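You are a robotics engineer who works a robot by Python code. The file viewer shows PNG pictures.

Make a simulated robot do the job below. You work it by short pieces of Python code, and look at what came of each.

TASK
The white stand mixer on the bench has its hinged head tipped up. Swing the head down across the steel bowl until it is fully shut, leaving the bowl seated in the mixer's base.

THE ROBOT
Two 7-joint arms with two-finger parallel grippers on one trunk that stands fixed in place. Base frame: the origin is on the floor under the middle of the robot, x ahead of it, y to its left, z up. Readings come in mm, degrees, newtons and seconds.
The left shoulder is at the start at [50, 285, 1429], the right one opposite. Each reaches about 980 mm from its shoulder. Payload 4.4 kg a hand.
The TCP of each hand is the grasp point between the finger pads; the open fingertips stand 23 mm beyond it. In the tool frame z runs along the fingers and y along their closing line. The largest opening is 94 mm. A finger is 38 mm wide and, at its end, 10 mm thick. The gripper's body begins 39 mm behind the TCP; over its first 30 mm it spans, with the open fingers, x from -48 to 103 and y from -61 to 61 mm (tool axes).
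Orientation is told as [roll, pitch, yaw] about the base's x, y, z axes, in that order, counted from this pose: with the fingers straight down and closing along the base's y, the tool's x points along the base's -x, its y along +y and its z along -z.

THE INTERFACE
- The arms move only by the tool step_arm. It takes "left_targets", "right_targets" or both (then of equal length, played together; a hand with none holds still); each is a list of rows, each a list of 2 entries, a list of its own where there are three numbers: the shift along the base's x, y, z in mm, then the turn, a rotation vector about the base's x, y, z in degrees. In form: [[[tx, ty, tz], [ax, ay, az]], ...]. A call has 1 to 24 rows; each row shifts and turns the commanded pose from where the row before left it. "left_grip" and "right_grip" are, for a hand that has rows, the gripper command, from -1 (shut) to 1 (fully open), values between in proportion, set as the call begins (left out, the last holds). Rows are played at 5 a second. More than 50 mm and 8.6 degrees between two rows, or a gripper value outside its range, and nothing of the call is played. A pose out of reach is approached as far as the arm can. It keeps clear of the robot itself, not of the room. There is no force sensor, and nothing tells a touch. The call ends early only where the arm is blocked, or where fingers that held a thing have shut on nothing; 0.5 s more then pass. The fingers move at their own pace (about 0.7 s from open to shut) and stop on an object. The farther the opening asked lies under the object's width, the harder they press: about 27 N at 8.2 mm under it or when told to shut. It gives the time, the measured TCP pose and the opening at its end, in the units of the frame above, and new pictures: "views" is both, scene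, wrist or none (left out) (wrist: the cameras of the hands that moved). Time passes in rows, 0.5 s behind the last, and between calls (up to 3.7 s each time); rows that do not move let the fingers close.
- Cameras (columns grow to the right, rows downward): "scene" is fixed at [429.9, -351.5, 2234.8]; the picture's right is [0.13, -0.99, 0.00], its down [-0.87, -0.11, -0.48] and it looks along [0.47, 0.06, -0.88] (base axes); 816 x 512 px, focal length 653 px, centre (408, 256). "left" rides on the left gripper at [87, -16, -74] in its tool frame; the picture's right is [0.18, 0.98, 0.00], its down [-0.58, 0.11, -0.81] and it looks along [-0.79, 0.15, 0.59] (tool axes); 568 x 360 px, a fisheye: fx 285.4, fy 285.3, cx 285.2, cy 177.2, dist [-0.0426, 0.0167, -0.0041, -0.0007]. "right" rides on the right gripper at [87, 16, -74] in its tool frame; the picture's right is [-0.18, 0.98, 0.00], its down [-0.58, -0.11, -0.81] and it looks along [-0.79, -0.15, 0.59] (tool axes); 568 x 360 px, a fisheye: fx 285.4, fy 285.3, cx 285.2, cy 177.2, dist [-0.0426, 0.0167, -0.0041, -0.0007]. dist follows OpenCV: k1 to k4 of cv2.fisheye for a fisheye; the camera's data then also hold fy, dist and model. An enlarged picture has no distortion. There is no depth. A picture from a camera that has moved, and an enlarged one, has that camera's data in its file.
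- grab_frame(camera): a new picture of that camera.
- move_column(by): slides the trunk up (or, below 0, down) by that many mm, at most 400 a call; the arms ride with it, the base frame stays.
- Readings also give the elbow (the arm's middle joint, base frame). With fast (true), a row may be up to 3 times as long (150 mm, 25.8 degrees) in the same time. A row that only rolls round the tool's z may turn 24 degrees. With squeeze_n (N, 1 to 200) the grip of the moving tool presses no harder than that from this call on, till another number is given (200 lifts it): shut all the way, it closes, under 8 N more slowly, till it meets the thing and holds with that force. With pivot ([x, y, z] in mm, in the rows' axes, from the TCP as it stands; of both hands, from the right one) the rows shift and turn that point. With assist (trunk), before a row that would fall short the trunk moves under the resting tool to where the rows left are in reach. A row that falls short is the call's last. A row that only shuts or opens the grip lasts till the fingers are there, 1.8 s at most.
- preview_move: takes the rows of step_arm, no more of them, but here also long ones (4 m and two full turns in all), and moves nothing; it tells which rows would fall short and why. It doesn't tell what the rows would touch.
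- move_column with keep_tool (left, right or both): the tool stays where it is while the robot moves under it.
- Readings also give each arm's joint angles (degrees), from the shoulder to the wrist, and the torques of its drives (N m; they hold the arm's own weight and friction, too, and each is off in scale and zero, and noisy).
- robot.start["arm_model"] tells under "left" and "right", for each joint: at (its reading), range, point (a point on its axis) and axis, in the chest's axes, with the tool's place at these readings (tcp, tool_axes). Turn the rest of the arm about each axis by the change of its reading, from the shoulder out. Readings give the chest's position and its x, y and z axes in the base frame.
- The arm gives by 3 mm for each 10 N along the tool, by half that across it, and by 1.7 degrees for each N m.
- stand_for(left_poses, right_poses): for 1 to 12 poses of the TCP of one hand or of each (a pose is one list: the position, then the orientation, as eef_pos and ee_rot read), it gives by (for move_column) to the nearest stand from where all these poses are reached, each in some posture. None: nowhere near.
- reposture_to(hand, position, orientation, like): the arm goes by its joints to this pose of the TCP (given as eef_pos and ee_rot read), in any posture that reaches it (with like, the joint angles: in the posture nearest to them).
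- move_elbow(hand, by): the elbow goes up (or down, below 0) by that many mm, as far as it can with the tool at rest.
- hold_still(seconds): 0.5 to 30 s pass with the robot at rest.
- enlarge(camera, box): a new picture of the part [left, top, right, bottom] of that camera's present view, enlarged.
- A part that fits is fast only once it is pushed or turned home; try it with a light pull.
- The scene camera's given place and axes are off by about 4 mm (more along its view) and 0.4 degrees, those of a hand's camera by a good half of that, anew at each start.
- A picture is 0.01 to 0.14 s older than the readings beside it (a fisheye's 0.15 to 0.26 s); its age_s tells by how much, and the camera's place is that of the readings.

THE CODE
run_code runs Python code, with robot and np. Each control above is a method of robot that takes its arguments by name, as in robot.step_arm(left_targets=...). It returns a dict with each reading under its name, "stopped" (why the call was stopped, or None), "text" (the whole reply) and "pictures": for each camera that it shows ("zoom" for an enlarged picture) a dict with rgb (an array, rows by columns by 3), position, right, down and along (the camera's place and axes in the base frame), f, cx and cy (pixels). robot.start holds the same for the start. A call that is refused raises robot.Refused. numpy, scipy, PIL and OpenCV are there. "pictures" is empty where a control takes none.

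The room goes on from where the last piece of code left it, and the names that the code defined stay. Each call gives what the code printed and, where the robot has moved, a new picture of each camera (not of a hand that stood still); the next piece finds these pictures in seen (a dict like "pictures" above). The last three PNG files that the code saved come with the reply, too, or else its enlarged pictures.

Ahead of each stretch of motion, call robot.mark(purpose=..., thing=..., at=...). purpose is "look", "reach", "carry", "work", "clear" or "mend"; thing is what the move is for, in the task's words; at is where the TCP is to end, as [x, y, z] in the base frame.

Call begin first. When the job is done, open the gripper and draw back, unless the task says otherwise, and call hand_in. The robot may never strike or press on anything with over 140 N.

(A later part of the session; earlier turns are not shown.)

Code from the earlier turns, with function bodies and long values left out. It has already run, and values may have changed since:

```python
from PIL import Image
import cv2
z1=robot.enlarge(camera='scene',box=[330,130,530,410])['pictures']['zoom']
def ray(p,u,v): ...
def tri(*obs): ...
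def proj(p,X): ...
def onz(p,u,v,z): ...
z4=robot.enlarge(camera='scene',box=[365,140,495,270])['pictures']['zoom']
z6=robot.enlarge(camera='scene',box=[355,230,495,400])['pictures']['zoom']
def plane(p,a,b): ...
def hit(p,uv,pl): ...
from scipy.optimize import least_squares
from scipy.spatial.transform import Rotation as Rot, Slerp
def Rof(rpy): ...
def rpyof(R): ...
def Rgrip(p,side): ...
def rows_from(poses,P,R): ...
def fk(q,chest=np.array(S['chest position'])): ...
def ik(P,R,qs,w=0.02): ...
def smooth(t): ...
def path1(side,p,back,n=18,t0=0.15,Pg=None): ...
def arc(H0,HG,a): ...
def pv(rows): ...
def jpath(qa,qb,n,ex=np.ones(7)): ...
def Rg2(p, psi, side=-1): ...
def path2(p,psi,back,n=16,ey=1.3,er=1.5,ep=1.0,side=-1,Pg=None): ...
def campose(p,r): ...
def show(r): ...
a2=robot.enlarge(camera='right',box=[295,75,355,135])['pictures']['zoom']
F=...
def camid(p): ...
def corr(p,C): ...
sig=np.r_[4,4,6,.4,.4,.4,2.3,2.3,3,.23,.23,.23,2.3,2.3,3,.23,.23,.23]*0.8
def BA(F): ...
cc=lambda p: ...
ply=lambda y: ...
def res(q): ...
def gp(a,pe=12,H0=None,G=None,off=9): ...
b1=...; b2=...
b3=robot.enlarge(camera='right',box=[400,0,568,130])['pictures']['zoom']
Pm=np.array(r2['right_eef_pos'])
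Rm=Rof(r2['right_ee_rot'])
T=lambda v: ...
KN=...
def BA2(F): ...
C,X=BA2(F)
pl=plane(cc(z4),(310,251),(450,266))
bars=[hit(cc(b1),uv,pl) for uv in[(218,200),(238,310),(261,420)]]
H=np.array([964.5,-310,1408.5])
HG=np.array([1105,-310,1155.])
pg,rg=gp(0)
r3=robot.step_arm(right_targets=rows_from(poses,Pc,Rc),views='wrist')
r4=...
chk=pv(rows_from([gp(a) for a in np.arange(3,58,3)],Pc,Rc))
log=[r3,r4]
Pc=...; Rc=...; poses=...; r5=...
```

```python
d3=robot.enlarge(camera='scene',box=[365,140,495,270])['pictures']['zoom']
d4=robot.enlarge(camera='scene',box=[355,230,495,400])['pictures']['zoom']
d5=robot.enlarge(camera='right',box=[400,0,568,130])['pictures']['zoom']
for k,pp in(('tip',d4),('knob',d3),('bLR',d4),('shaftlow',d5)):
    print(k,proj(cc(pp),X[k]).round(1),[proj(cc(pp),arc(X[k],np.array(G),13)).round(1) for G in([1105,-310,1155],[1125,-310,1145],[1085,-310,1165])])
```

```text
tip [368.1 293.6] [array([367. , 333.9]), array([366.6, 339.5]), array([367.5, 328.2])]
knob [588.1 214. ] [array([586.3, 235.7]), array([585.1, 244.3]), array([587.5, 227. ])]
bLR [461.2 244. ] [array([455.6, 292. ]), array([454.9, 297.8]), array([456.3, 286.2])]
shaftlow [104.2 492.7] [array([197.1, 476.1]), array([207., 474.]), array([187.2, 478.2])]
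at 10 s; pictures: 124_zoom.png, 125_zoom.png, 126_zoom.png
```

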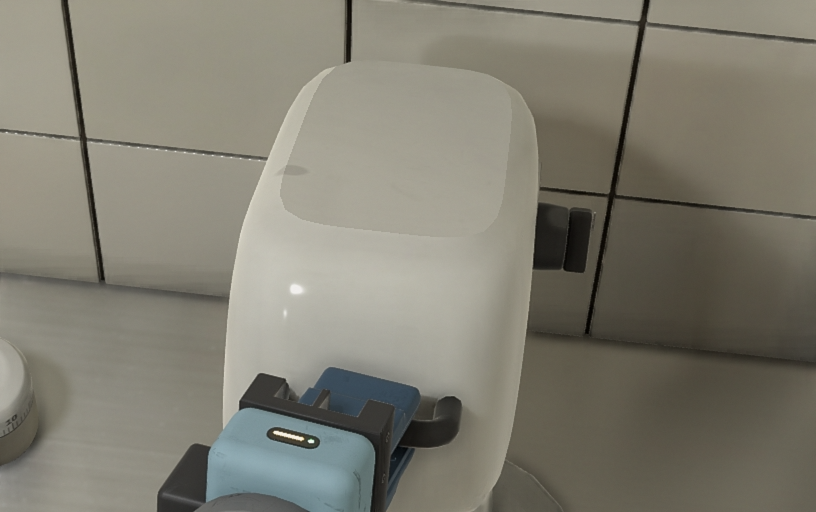

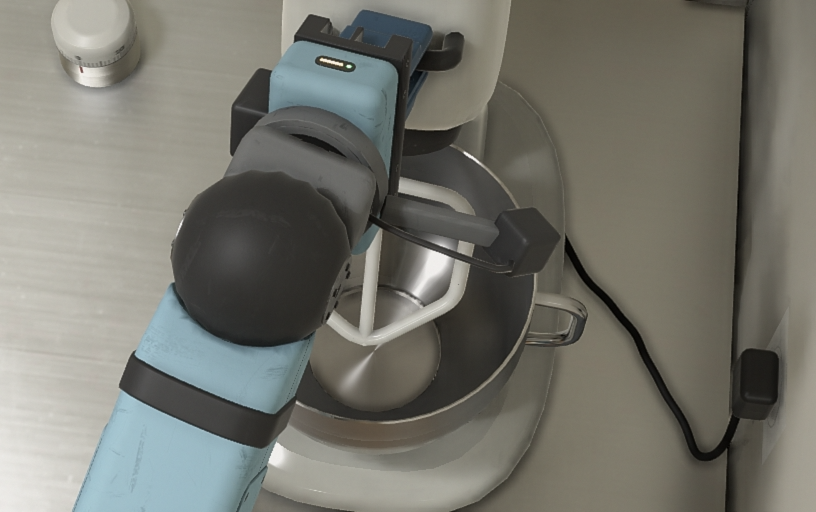

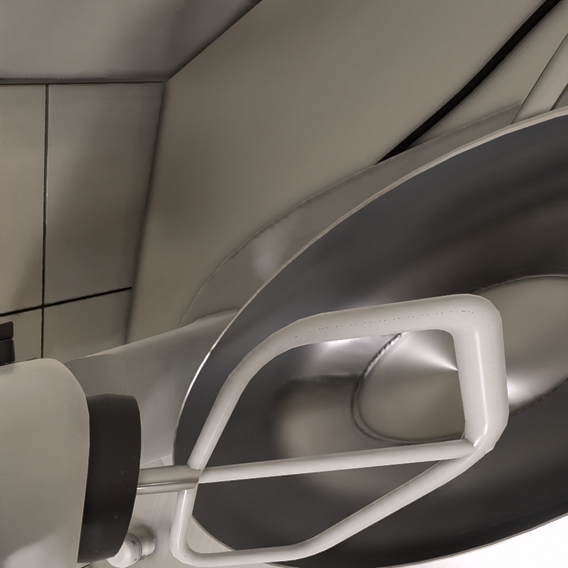

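```python
def barpos(r): return np.array(r['right_eef_pos'])+9*Rof(r['right_ee_rot'])[:,2]
B0=barpos(r4)
OBS=[(0,'tip',(z6,368,296),(d4,366,340)),(0,'knob',(z4,588,214),(d3,586,241)),(0,'footR',(z4,467,256),(d3,449,406)),
(0,'tip',(b3,463,421),(d5,485,447)),(0,'shaftlow',(b3,186,450),(d5,198,477)),(0,'bLR',(z6,461,243),(d4,455,296))]
BS=[barpos(r5)]
def fit():
    def f(v):
        G=np.array([v[0],-310,v[1]]);r=[]
        for i,k,(p0,u0,v0),(p1,u1,v1) in OBS:
            e=(proj(cc(p1),arc(X[k],G,v[2+i]))-[u1,v1])-(proj(cc(p0),X[k])-[u0,v0])*p1['f']/p0['f']
            r+=list(e/(1.5 if camid(p1)==0 else 6))
        for i,b in enumerate(BS): r+=list((arc(B0,G,v[2+i])-b)[[0,2]]/0.7)
        return r
    o=least_squares(f,[1105,1155]+[13+20*i for i in range(len(BS))]);print(o.x.round(1),np.sqrt(np.diag(np.linalg.inv(o.jac.T@o.jac))).round(1),np.round(o.fun,1));return o.x
v=fit();G=np.array([v[0],-310,v[1]])
for a in(40,44,46,48,50,52):print(a,arc(H,G,a).round(0),arc(H,HG,a).round(0),arc(X['tip'],G,a).round(0),arc(X['shaftlow'],G,a).round(0),arc(X['knob'],G,a).round(0))
```

```text
[1112.6 1140.    12.3] [3.7 2.8 0.2] [ 0.2  0.4 -0.3  0.6  1.  -1.1 -0.7 -0.3  0.4  0.2 -0.  -0.7 -1.2 -0.4]
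40 [ 827. -310. 1250.] [ 834. -310. 1259.] [ 880. -310. 1015.] [ 893. -310. 1118.] [1073. -396. 1206.]
44 [ 820. -310. 1230.] [ 828. -310. 1240.] [ 889. -310.  999.] [ 896. -310. 1103.] [1069. -396. 1203.]
46 [ 817. -310. 1220.] [ 825. -310. 1230.] [ 894. -310.  991.] [ 897. -310. 1096.] [1066. -396. 1202.]
48 [ 814. -310. 1210.] [ 823. -310. 1220.] [ 900. -310.  984.] [ 899. -310. 1088.] [1064. -396. 1200.]
50 [ 812. -310. 1199.] [ 820. -310. 1210.] [ 905. -310.  976.] [ 901. -310. 1081.] [1062. -396. 1198.]
52 [ 810. -310. 1189.] [ 819. -310. 1200.] [ 911. -310.  969.] [ 903. -310. 1073.] [1060. -396. 1196.]
at 10 s; pictures: none, as the robot has not moved
```

```python
HG=np.array([1112,-310,1141.5])
print(gp(12.4)[0],Pc)
poses=[gp(a) for a in(14.5,17.5,21,24.5,28,31.5,35,38,41,43.5,45)]
chk=pv(rows_from(poses+[gp(a) for a in(48,51,54,57)],Pc,Rc));print(chk)
if chk.startswith('every'):
    robot.mark(purpose='work',thing="the mixer's hinged head",at=gp(50)[0].round(0).tolist())
    r6=robot.step_arm(right_targets=rows_from(poses,Pc,Rc),views='both');show(r6);Pc,Rc=poses[-1];print(Pc,rpyof(Rc));log.append(r6)
    e1=robot.enlarge(camera='right',box=[200,20,380,200])['pictures']['zoom']
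    e2=robot.enlarge(camera='scene',box=[350,160,490,340])['pictures']['zoom']
    e3=robot.enlarge(camera='left',box=[80,10,240,170])['pictures']['zoom']
```

```text
[ 902.82928041 -307.97544051 1374.64969299] [ 903.28001284 -307.97544051 1374.41279408]
every row is in reach
stopped None
t 12.3
right_eef_pos [810.7, -308.1, 1226.5]
right_ee_rot [-77.5, 3.2, 77.3]
right_gripper_width 10.9
right_joint angles [33.9, -10.0, 9.5, 85.5, 158.8, 40.0, 92.1]
right_joint torques [23.36, -5.08, -3.33, 5.44, -0.12, -1.01, 0.42]
right_elbow [297.9, -215.3, 1095.4]
chest position [-1.0, -0.5, 1428.3]
[ 810.36330458 -307.97544051 1227.98762517] [-77.2194551    2.92367289  77.32751003]
at 12 s; pictures: scene, right, 129_zoom.png, 130_zoom.png, 131_zoom.png
```

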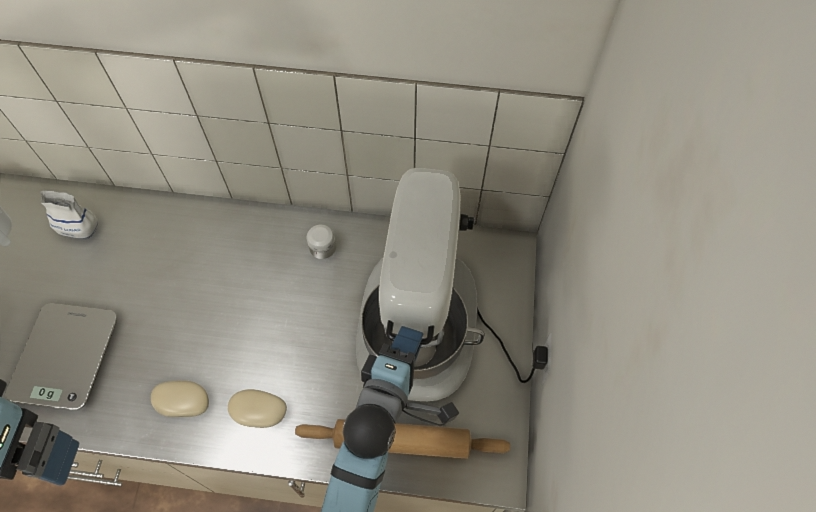

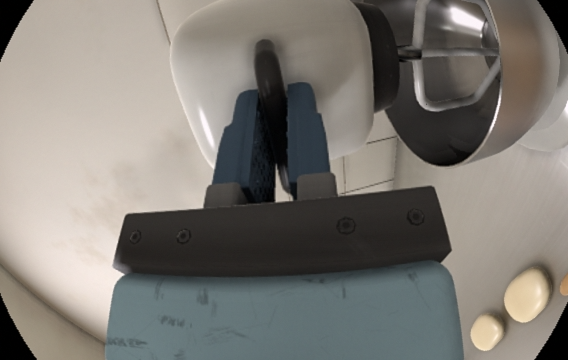

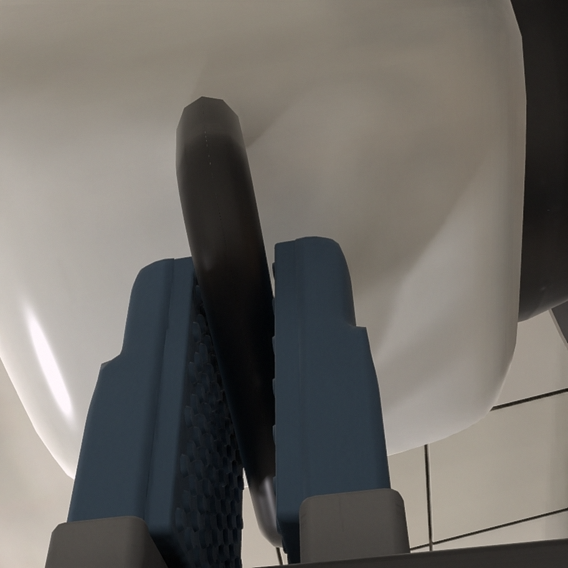

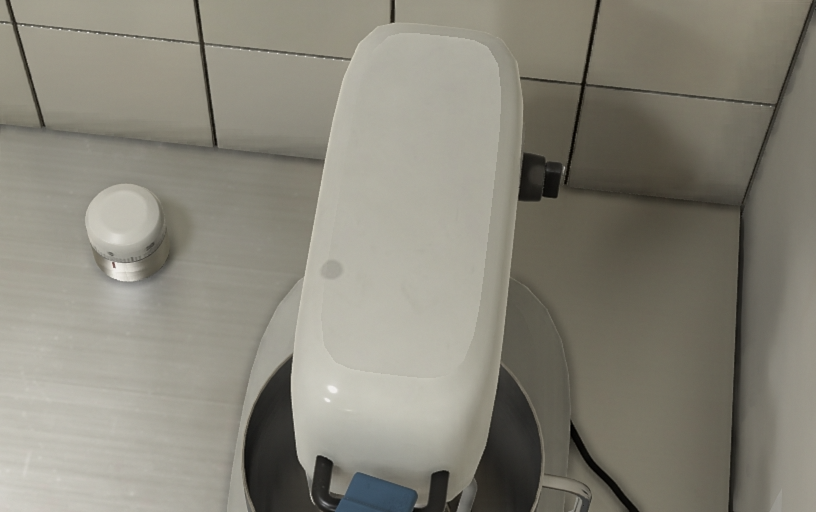

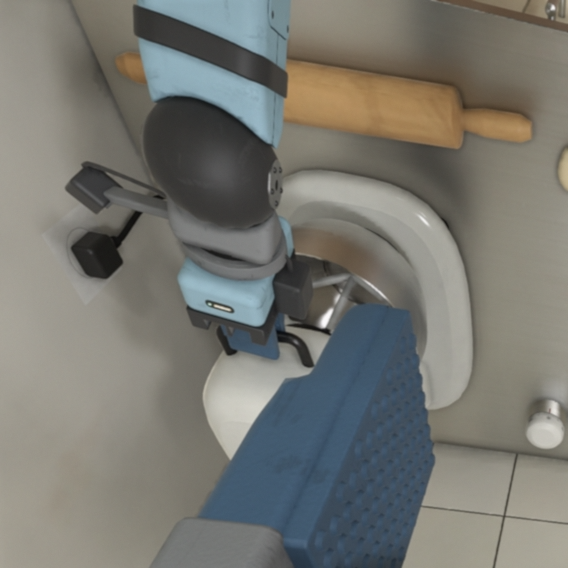

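```python
e4=robot.enlarge(camera='right',box=[360,0,540,140])['pictures']['zoom']
BS.append(barpos(r6))
OBS+=[(1,'knob',(z4,588,214),(e2,558,180)),(1,'footR',(z4,467,256),(e2,441,474)),(1,'footL',(z4,293,238),(e2,324,460))]
v=fit()
G=np.array([v[0],-310,v[1]])
for k in('tip','shaftlow'):print(k,arc(X[k],G,v[3]).round(1),proj(cc(e4),arc(X[k],G,v[3])).round(0))
```

```text
[1111.  1141.9   12.4   45.5] [1.9 1.3 0.1 0.3] [ 0.2  0.  -0.3  0.1  1.  -0.9 -0.9 -0.3  0.4  0.2  0.  -1.  -0.   0.8
  0.9 -2.3  1.   0.4 -1.4 -0.5 -1.2 -0.4]
tip [ 894.  -309.7  994.9] [277. 427.]
shaftlow [ 897.5 -310.3 1099.2] [123. 461.]
at 12 s; pictures: 133_zoom.png
```

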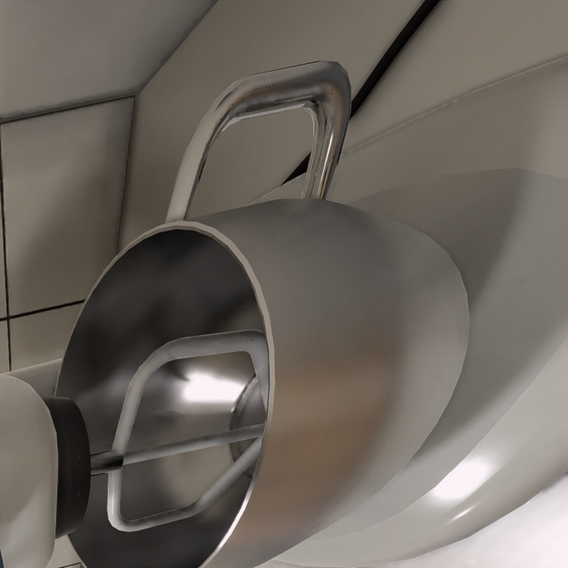

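```python
robot.mark(purpose='work',thing="the mixer's hinged head",at=gp(50)[0].round(0).tolist())
a=45
for an in(47.5,48.9,50.2,51.4,52.6):
    poses=[gp((a+an)/2),gp(an)];a=an
    r=robot.step_arm(right_targets=rows_from(poses,Pc,Rc));Pc,Rc=poses[-1];log.append(r)
    lag=np.array(r['right_eef_pos'])-Pc
    print(a,r['stopped'],r['right_eef_pos'],lag.round(1),(np.array(r['right_ee_rot'])-rpyof(Rc)).round(1),r['right_gripper_width'],r['right_joint torques'])
    if r['stopped'] or lag[2]>1.8 or r['right_gripper_width']>12.5:break
f1=robot.enlarge(camera='right',box=[200,20,380,200])['pictures']['zoom']
f2=robot.enlarge(camera='scene',box=[350,160,490,340])['pictures']['zoom']
f4=robot.enlarge(camera='right',box=[360,0,540,140])['pictures']['zoom']
```

```text
47.5 None [807.4, -308.8, 1213.6] [ 0.5 -0.8 -1.4] [-0.1  0.2  0. ] 10.9 [24.1, -3.13, -2.18, 6.76, -0.2, -1.4, 0.69]
48.9 None [806.0, -308.5, 1208.3] [ 0.8 -0.5  0.7] [-0.1  0.4 -0. ] 10.9 [25.63, -4.7, -2.52, 7.1, -0.2, -1.45, 0.43]
50.2 None [803.9, -308.8, 1200.9] [ 0.1 -0.8  0.2] [-0.   0.4 -0.2] 10.9 [23.7, -5.47, -2.19, 7.48, -0.35, -1.56, 0.65]
51.4 None [804.0, -309.1, 1198.9] [ 1.3 -1.1  4.5] [-0.2  0.1 -0. ] 10.9 [16.12, -3.93, -1.73, 2.71, 0.06, -0.01, 0.58]
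at 15 s; pictures: scene, right, 138_zoom.png, 139_zoom.png, 140_zoom.png
```

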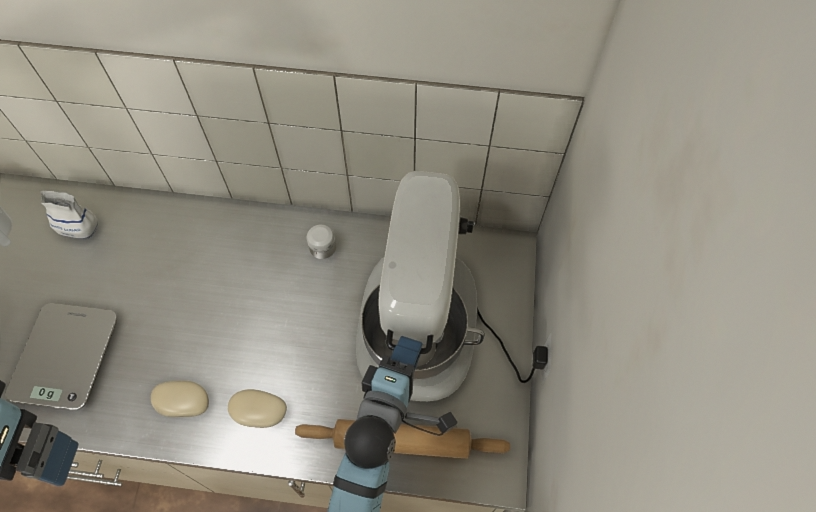

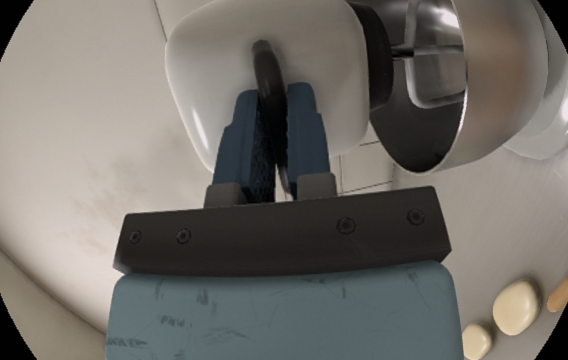

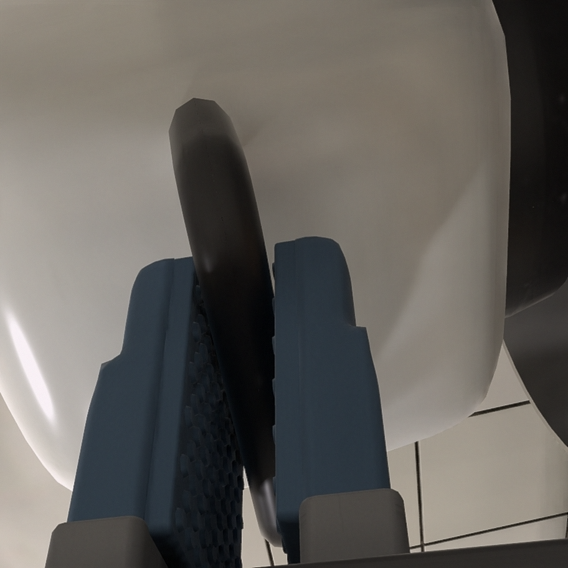

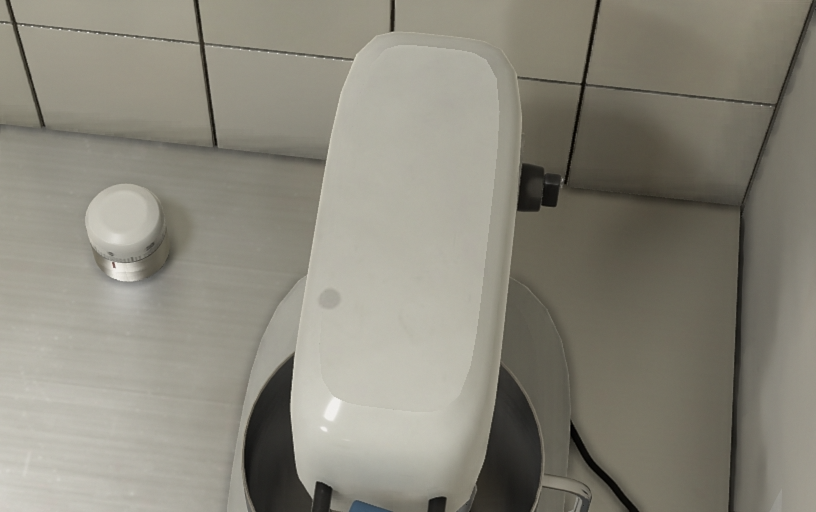

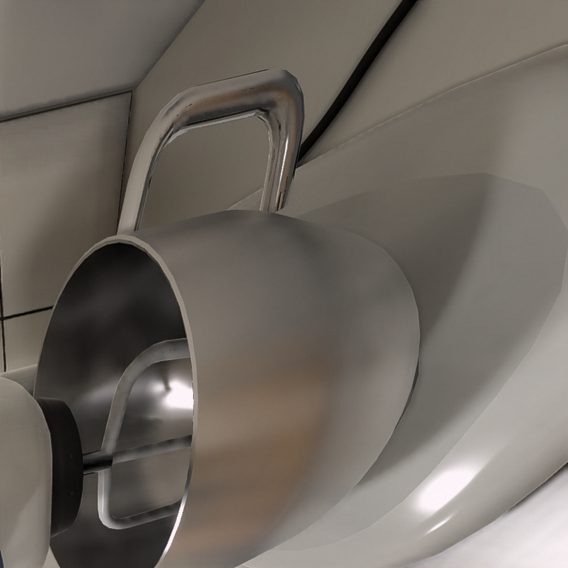

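```python
BS.append(barpos(log[-1]))
OBS+=[(2,'knob',(z4,588,214),(f2,556,191)),(2,'footR',(z4,467,256),(f2,437,501)),(2,'footL',(z4,293,238),(f2,323,486))]
v=fit();G=np.array([v[0],-310,v[1]])
def unswing(p,a):
    q=dict(cc(p));Rr=Rot.from_euler('y',a,degrees=True)
    q['position']=G+Rr.apply(q['position']-G)
    for k in('right','down','along'):q[k]=Rr.apply(q[k])
    return q
fr=tri((unswing(z4,0),403,89),(unswing(d3,v[2]),385,232),(unswing(e2,v[3]),390,376),(unswing(f2,v[4]),388,409))
re=tri((unswing(z4,0),428,61),(unswing(d3,v[2]),418,64),(unswing(e2,v[3]),437,35),(unswing(f2,v[4]),436,48))
print(fr,re)
A,B=arc(fr[0],G,v[4]),arc(re[0],G,v[4]);print(A,B,'nose-up deg',np.degrees(np.arctan2(A[2]-B[2],B[0]-A[0])))
print('tip',arc(X['tip'],G,v[4]),'knob',arc(X['knob'],G,v[4]),'bar',BS[-1])
```

```text
[1110.3 1142.    12.4   45.6   50.9] [1.5 1.  0.1 0.3 0.3] [ 0.2  0.  -0.3 -0.   1.  -0.9 -1.  -0.3  0.4  0.2  0.  -1.  -0.   0.7
  0.8 -2.1  1.   0.6  0.5  0.6  1.8 -3.1  1.3  0.5 -1.5 -0.4 -1.6 -0.2
 -1.3 -0.8]
(array([1047.9, -310.1, 1402.2]), [1.2, 0.8, 1.2, 0.9]) (array([1209.8, -309.1, 1208.6]), [2.1, 1.7, 0.5, 0.1])
[ 869.00411899 -310.1        1257.63477422] [1121.35240955 -309.1        1261.22785799] nose-up deg -0.8157559700442337
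tip [ 908.64779275 -309.7385748   975.65228739] knob [1061.92878939 -396.36188054 1199.86834821] bar [ 812.63406683 -311.12739532 1197.36945823]
at 15 s; pictures: none, as the robot has not moved
```

```python
robot.mark(purpose='work',thing="the mixer's hinged head",at=[804,-309,1198])
poses=[gp(52.2)]
r=robot.step_arm(right_targets=rows_from(poses,Pc,Rc));Pc,Rc=poses[-1];log.append(r);show(r);print(np.array(r['right_eef_pos'])-Pc)
g2=robot.enlarge(camera='scene',box=[350,160,490,340])['pictures']['zoom']
```

```text
stopped None
t 15.8
right_eef_pos [804.0, -309.1, 1198.7]
right_ee_rot [-81.3, 2.3, 77.2]
right_gripper_width 10.9
right_joint angles [30.4, -7.7, 7.1, 84.6, 157.7, 33.3, 98.0]
right_joint torques [9.34, -5.81, -1.19, -0.1, -0.17, 1.09, 0.57]
right_elbow [278.1, -234.0, 1077.0]
chest position [-1.7, -0.8, 1428.7]
[ 2.01334573 -1.12455949  8.59064508]
at 16 s; pictures: scene, 143_zoom.png
```

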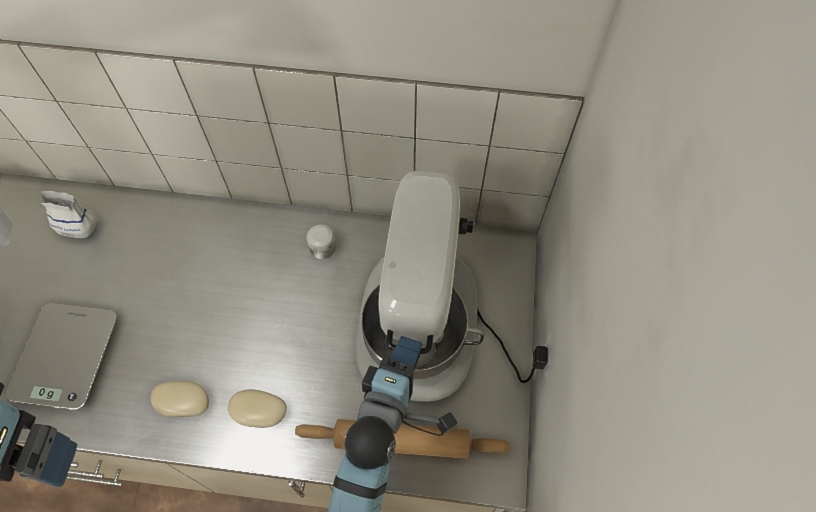

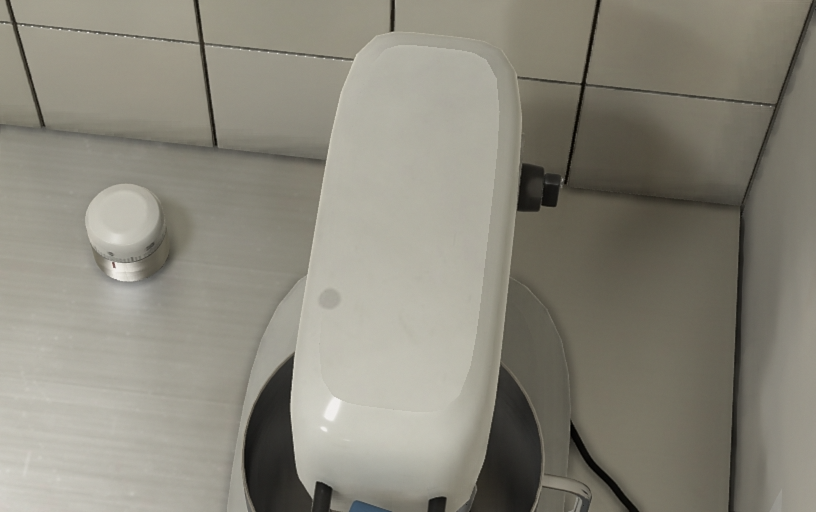

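```python
p1=np.array([803.5,-308.8,1197.5])
back=[(p1-Rc[:,2]*d,Rc) for d in(15,40,70,100,120)]
chk=pv(rows_from([(p1,Rc)]+back,Pc,Rc));print(chk)
if chk.startswith('every'):
    robot.mark(purpose='clear',thing="the mixer's hinged head",at=back[-1][0].round(0).tolist())
    r=robot.step_arm(right_targets=rows_from([(p1,Rc),(p1,Rc)],Pc,Rc),right_grip=0.0);Pc=p1;print(r['right_gripper_width'],r['right_eef_pos'])
    if r['right_gripper_width']>25:
        r=robot.step_arm(right_targets=rows_from(back,Pc,Rc),right_grip=1.0,views='both');Pc=back[-1][0];show(r)
        h2=robot.enlarge(camera='scene',box=[350,160,490,340])['pictures']['zoom']
        h1=robot.enlarge(camera='scene',box=[330,130,530,410])['pictures']['zoom']
        h3=robot.enlarge(camera='right',box=[220,0,520,150])['pictures']['zoom']
        def shift(a,b,box):
            l,t,rr,bb=box;g=lambda p:cv2.cvtColor(p['rgb'],cv2.COLOR_RGB2GRAY)
            m=cv2.matchTemplate(g(b)[t-8:bb+8,l-8:rr+8],g(a)[t:bb,l:rr],cv2.TM_CCOEFF_NORMED);_,s,_,loc=cv2.minMaxLoc(m);return loc[0]-8,loc[1]-8,round(s,2)
        print('head since release',shift(g2,h2,(300,280,360,430)),'bowl handle since start',shift(z1,h1,(470,352,515,400)),'base since start',shift(z1,h1,(280,440,460,500)))
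```

```text
every row is in reach
46.9 [804.2, -307.1, 1197.1]
stopped None
t 18.3
right_eef_pos [686.9, -281.2, 1218.0]
right_ee_rot [-80.2, 2.3, 77.4]
right_gripper_width 93.9
right_joint angles [17.0, -8.1, 0.8, 107.6, 157.5, 44.9, 98.4]
right_joint torques [17.93, -3.95, -0.54, 6.15, -0.44, -1.33, 0.48]
right_elbow [191.7, -225.4, 1038.3]
chest position [0.3, 1.0, 1428.9]
head since release (0, 0, 1.0) bowl handle since start (0, 0, 0.95) base since start (0, 0, 0.92)
at 18 s; pictures: scene, right, 148_zoom.png, 149_zoom.png, 150_zoom.png
```

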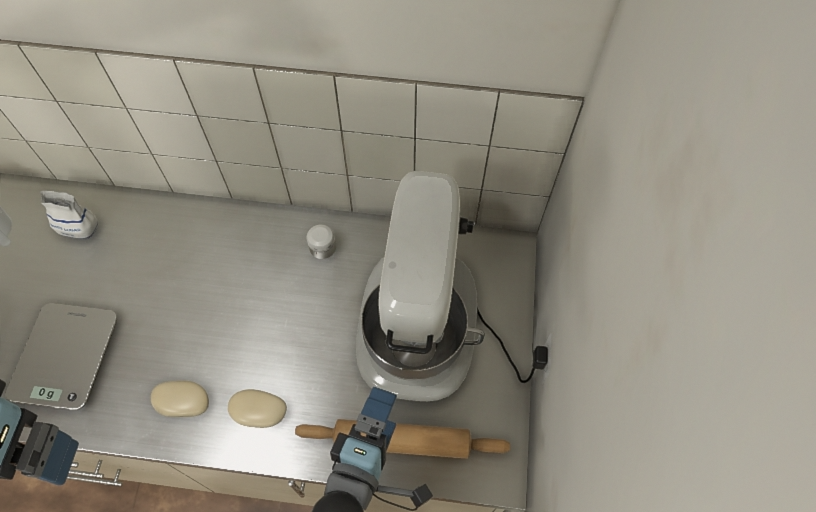

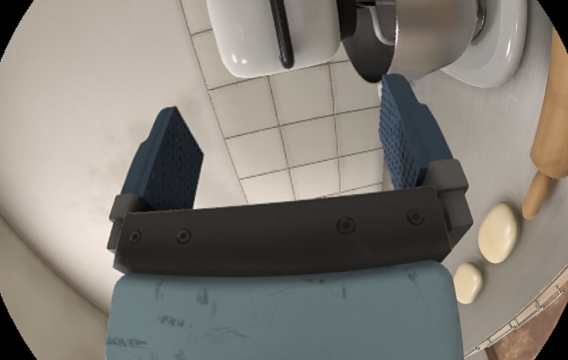

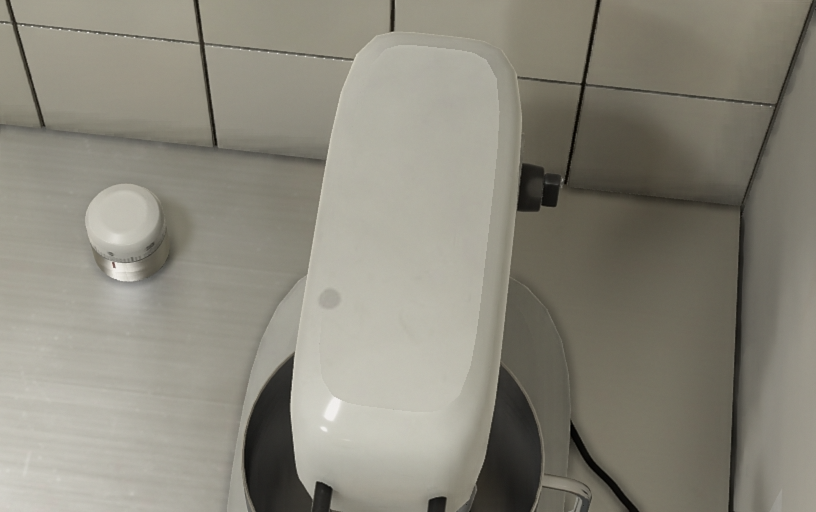

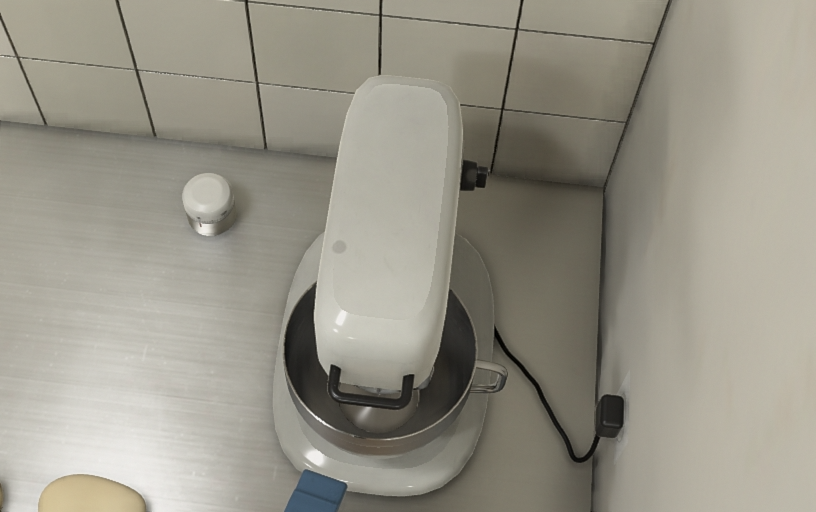

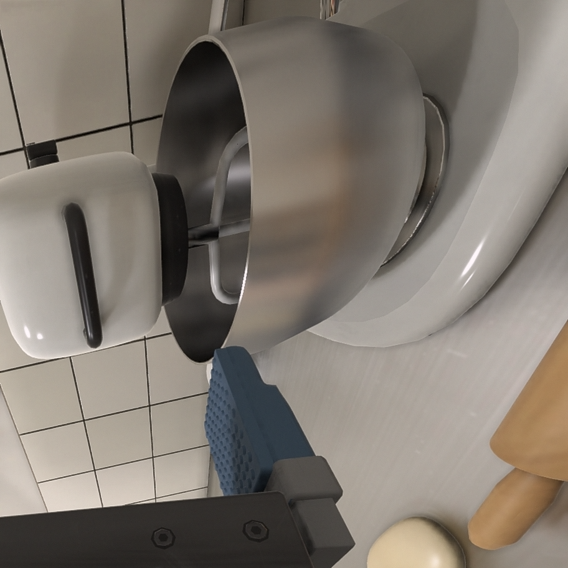

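Request:
hand_in()

```text
Handed in.
```

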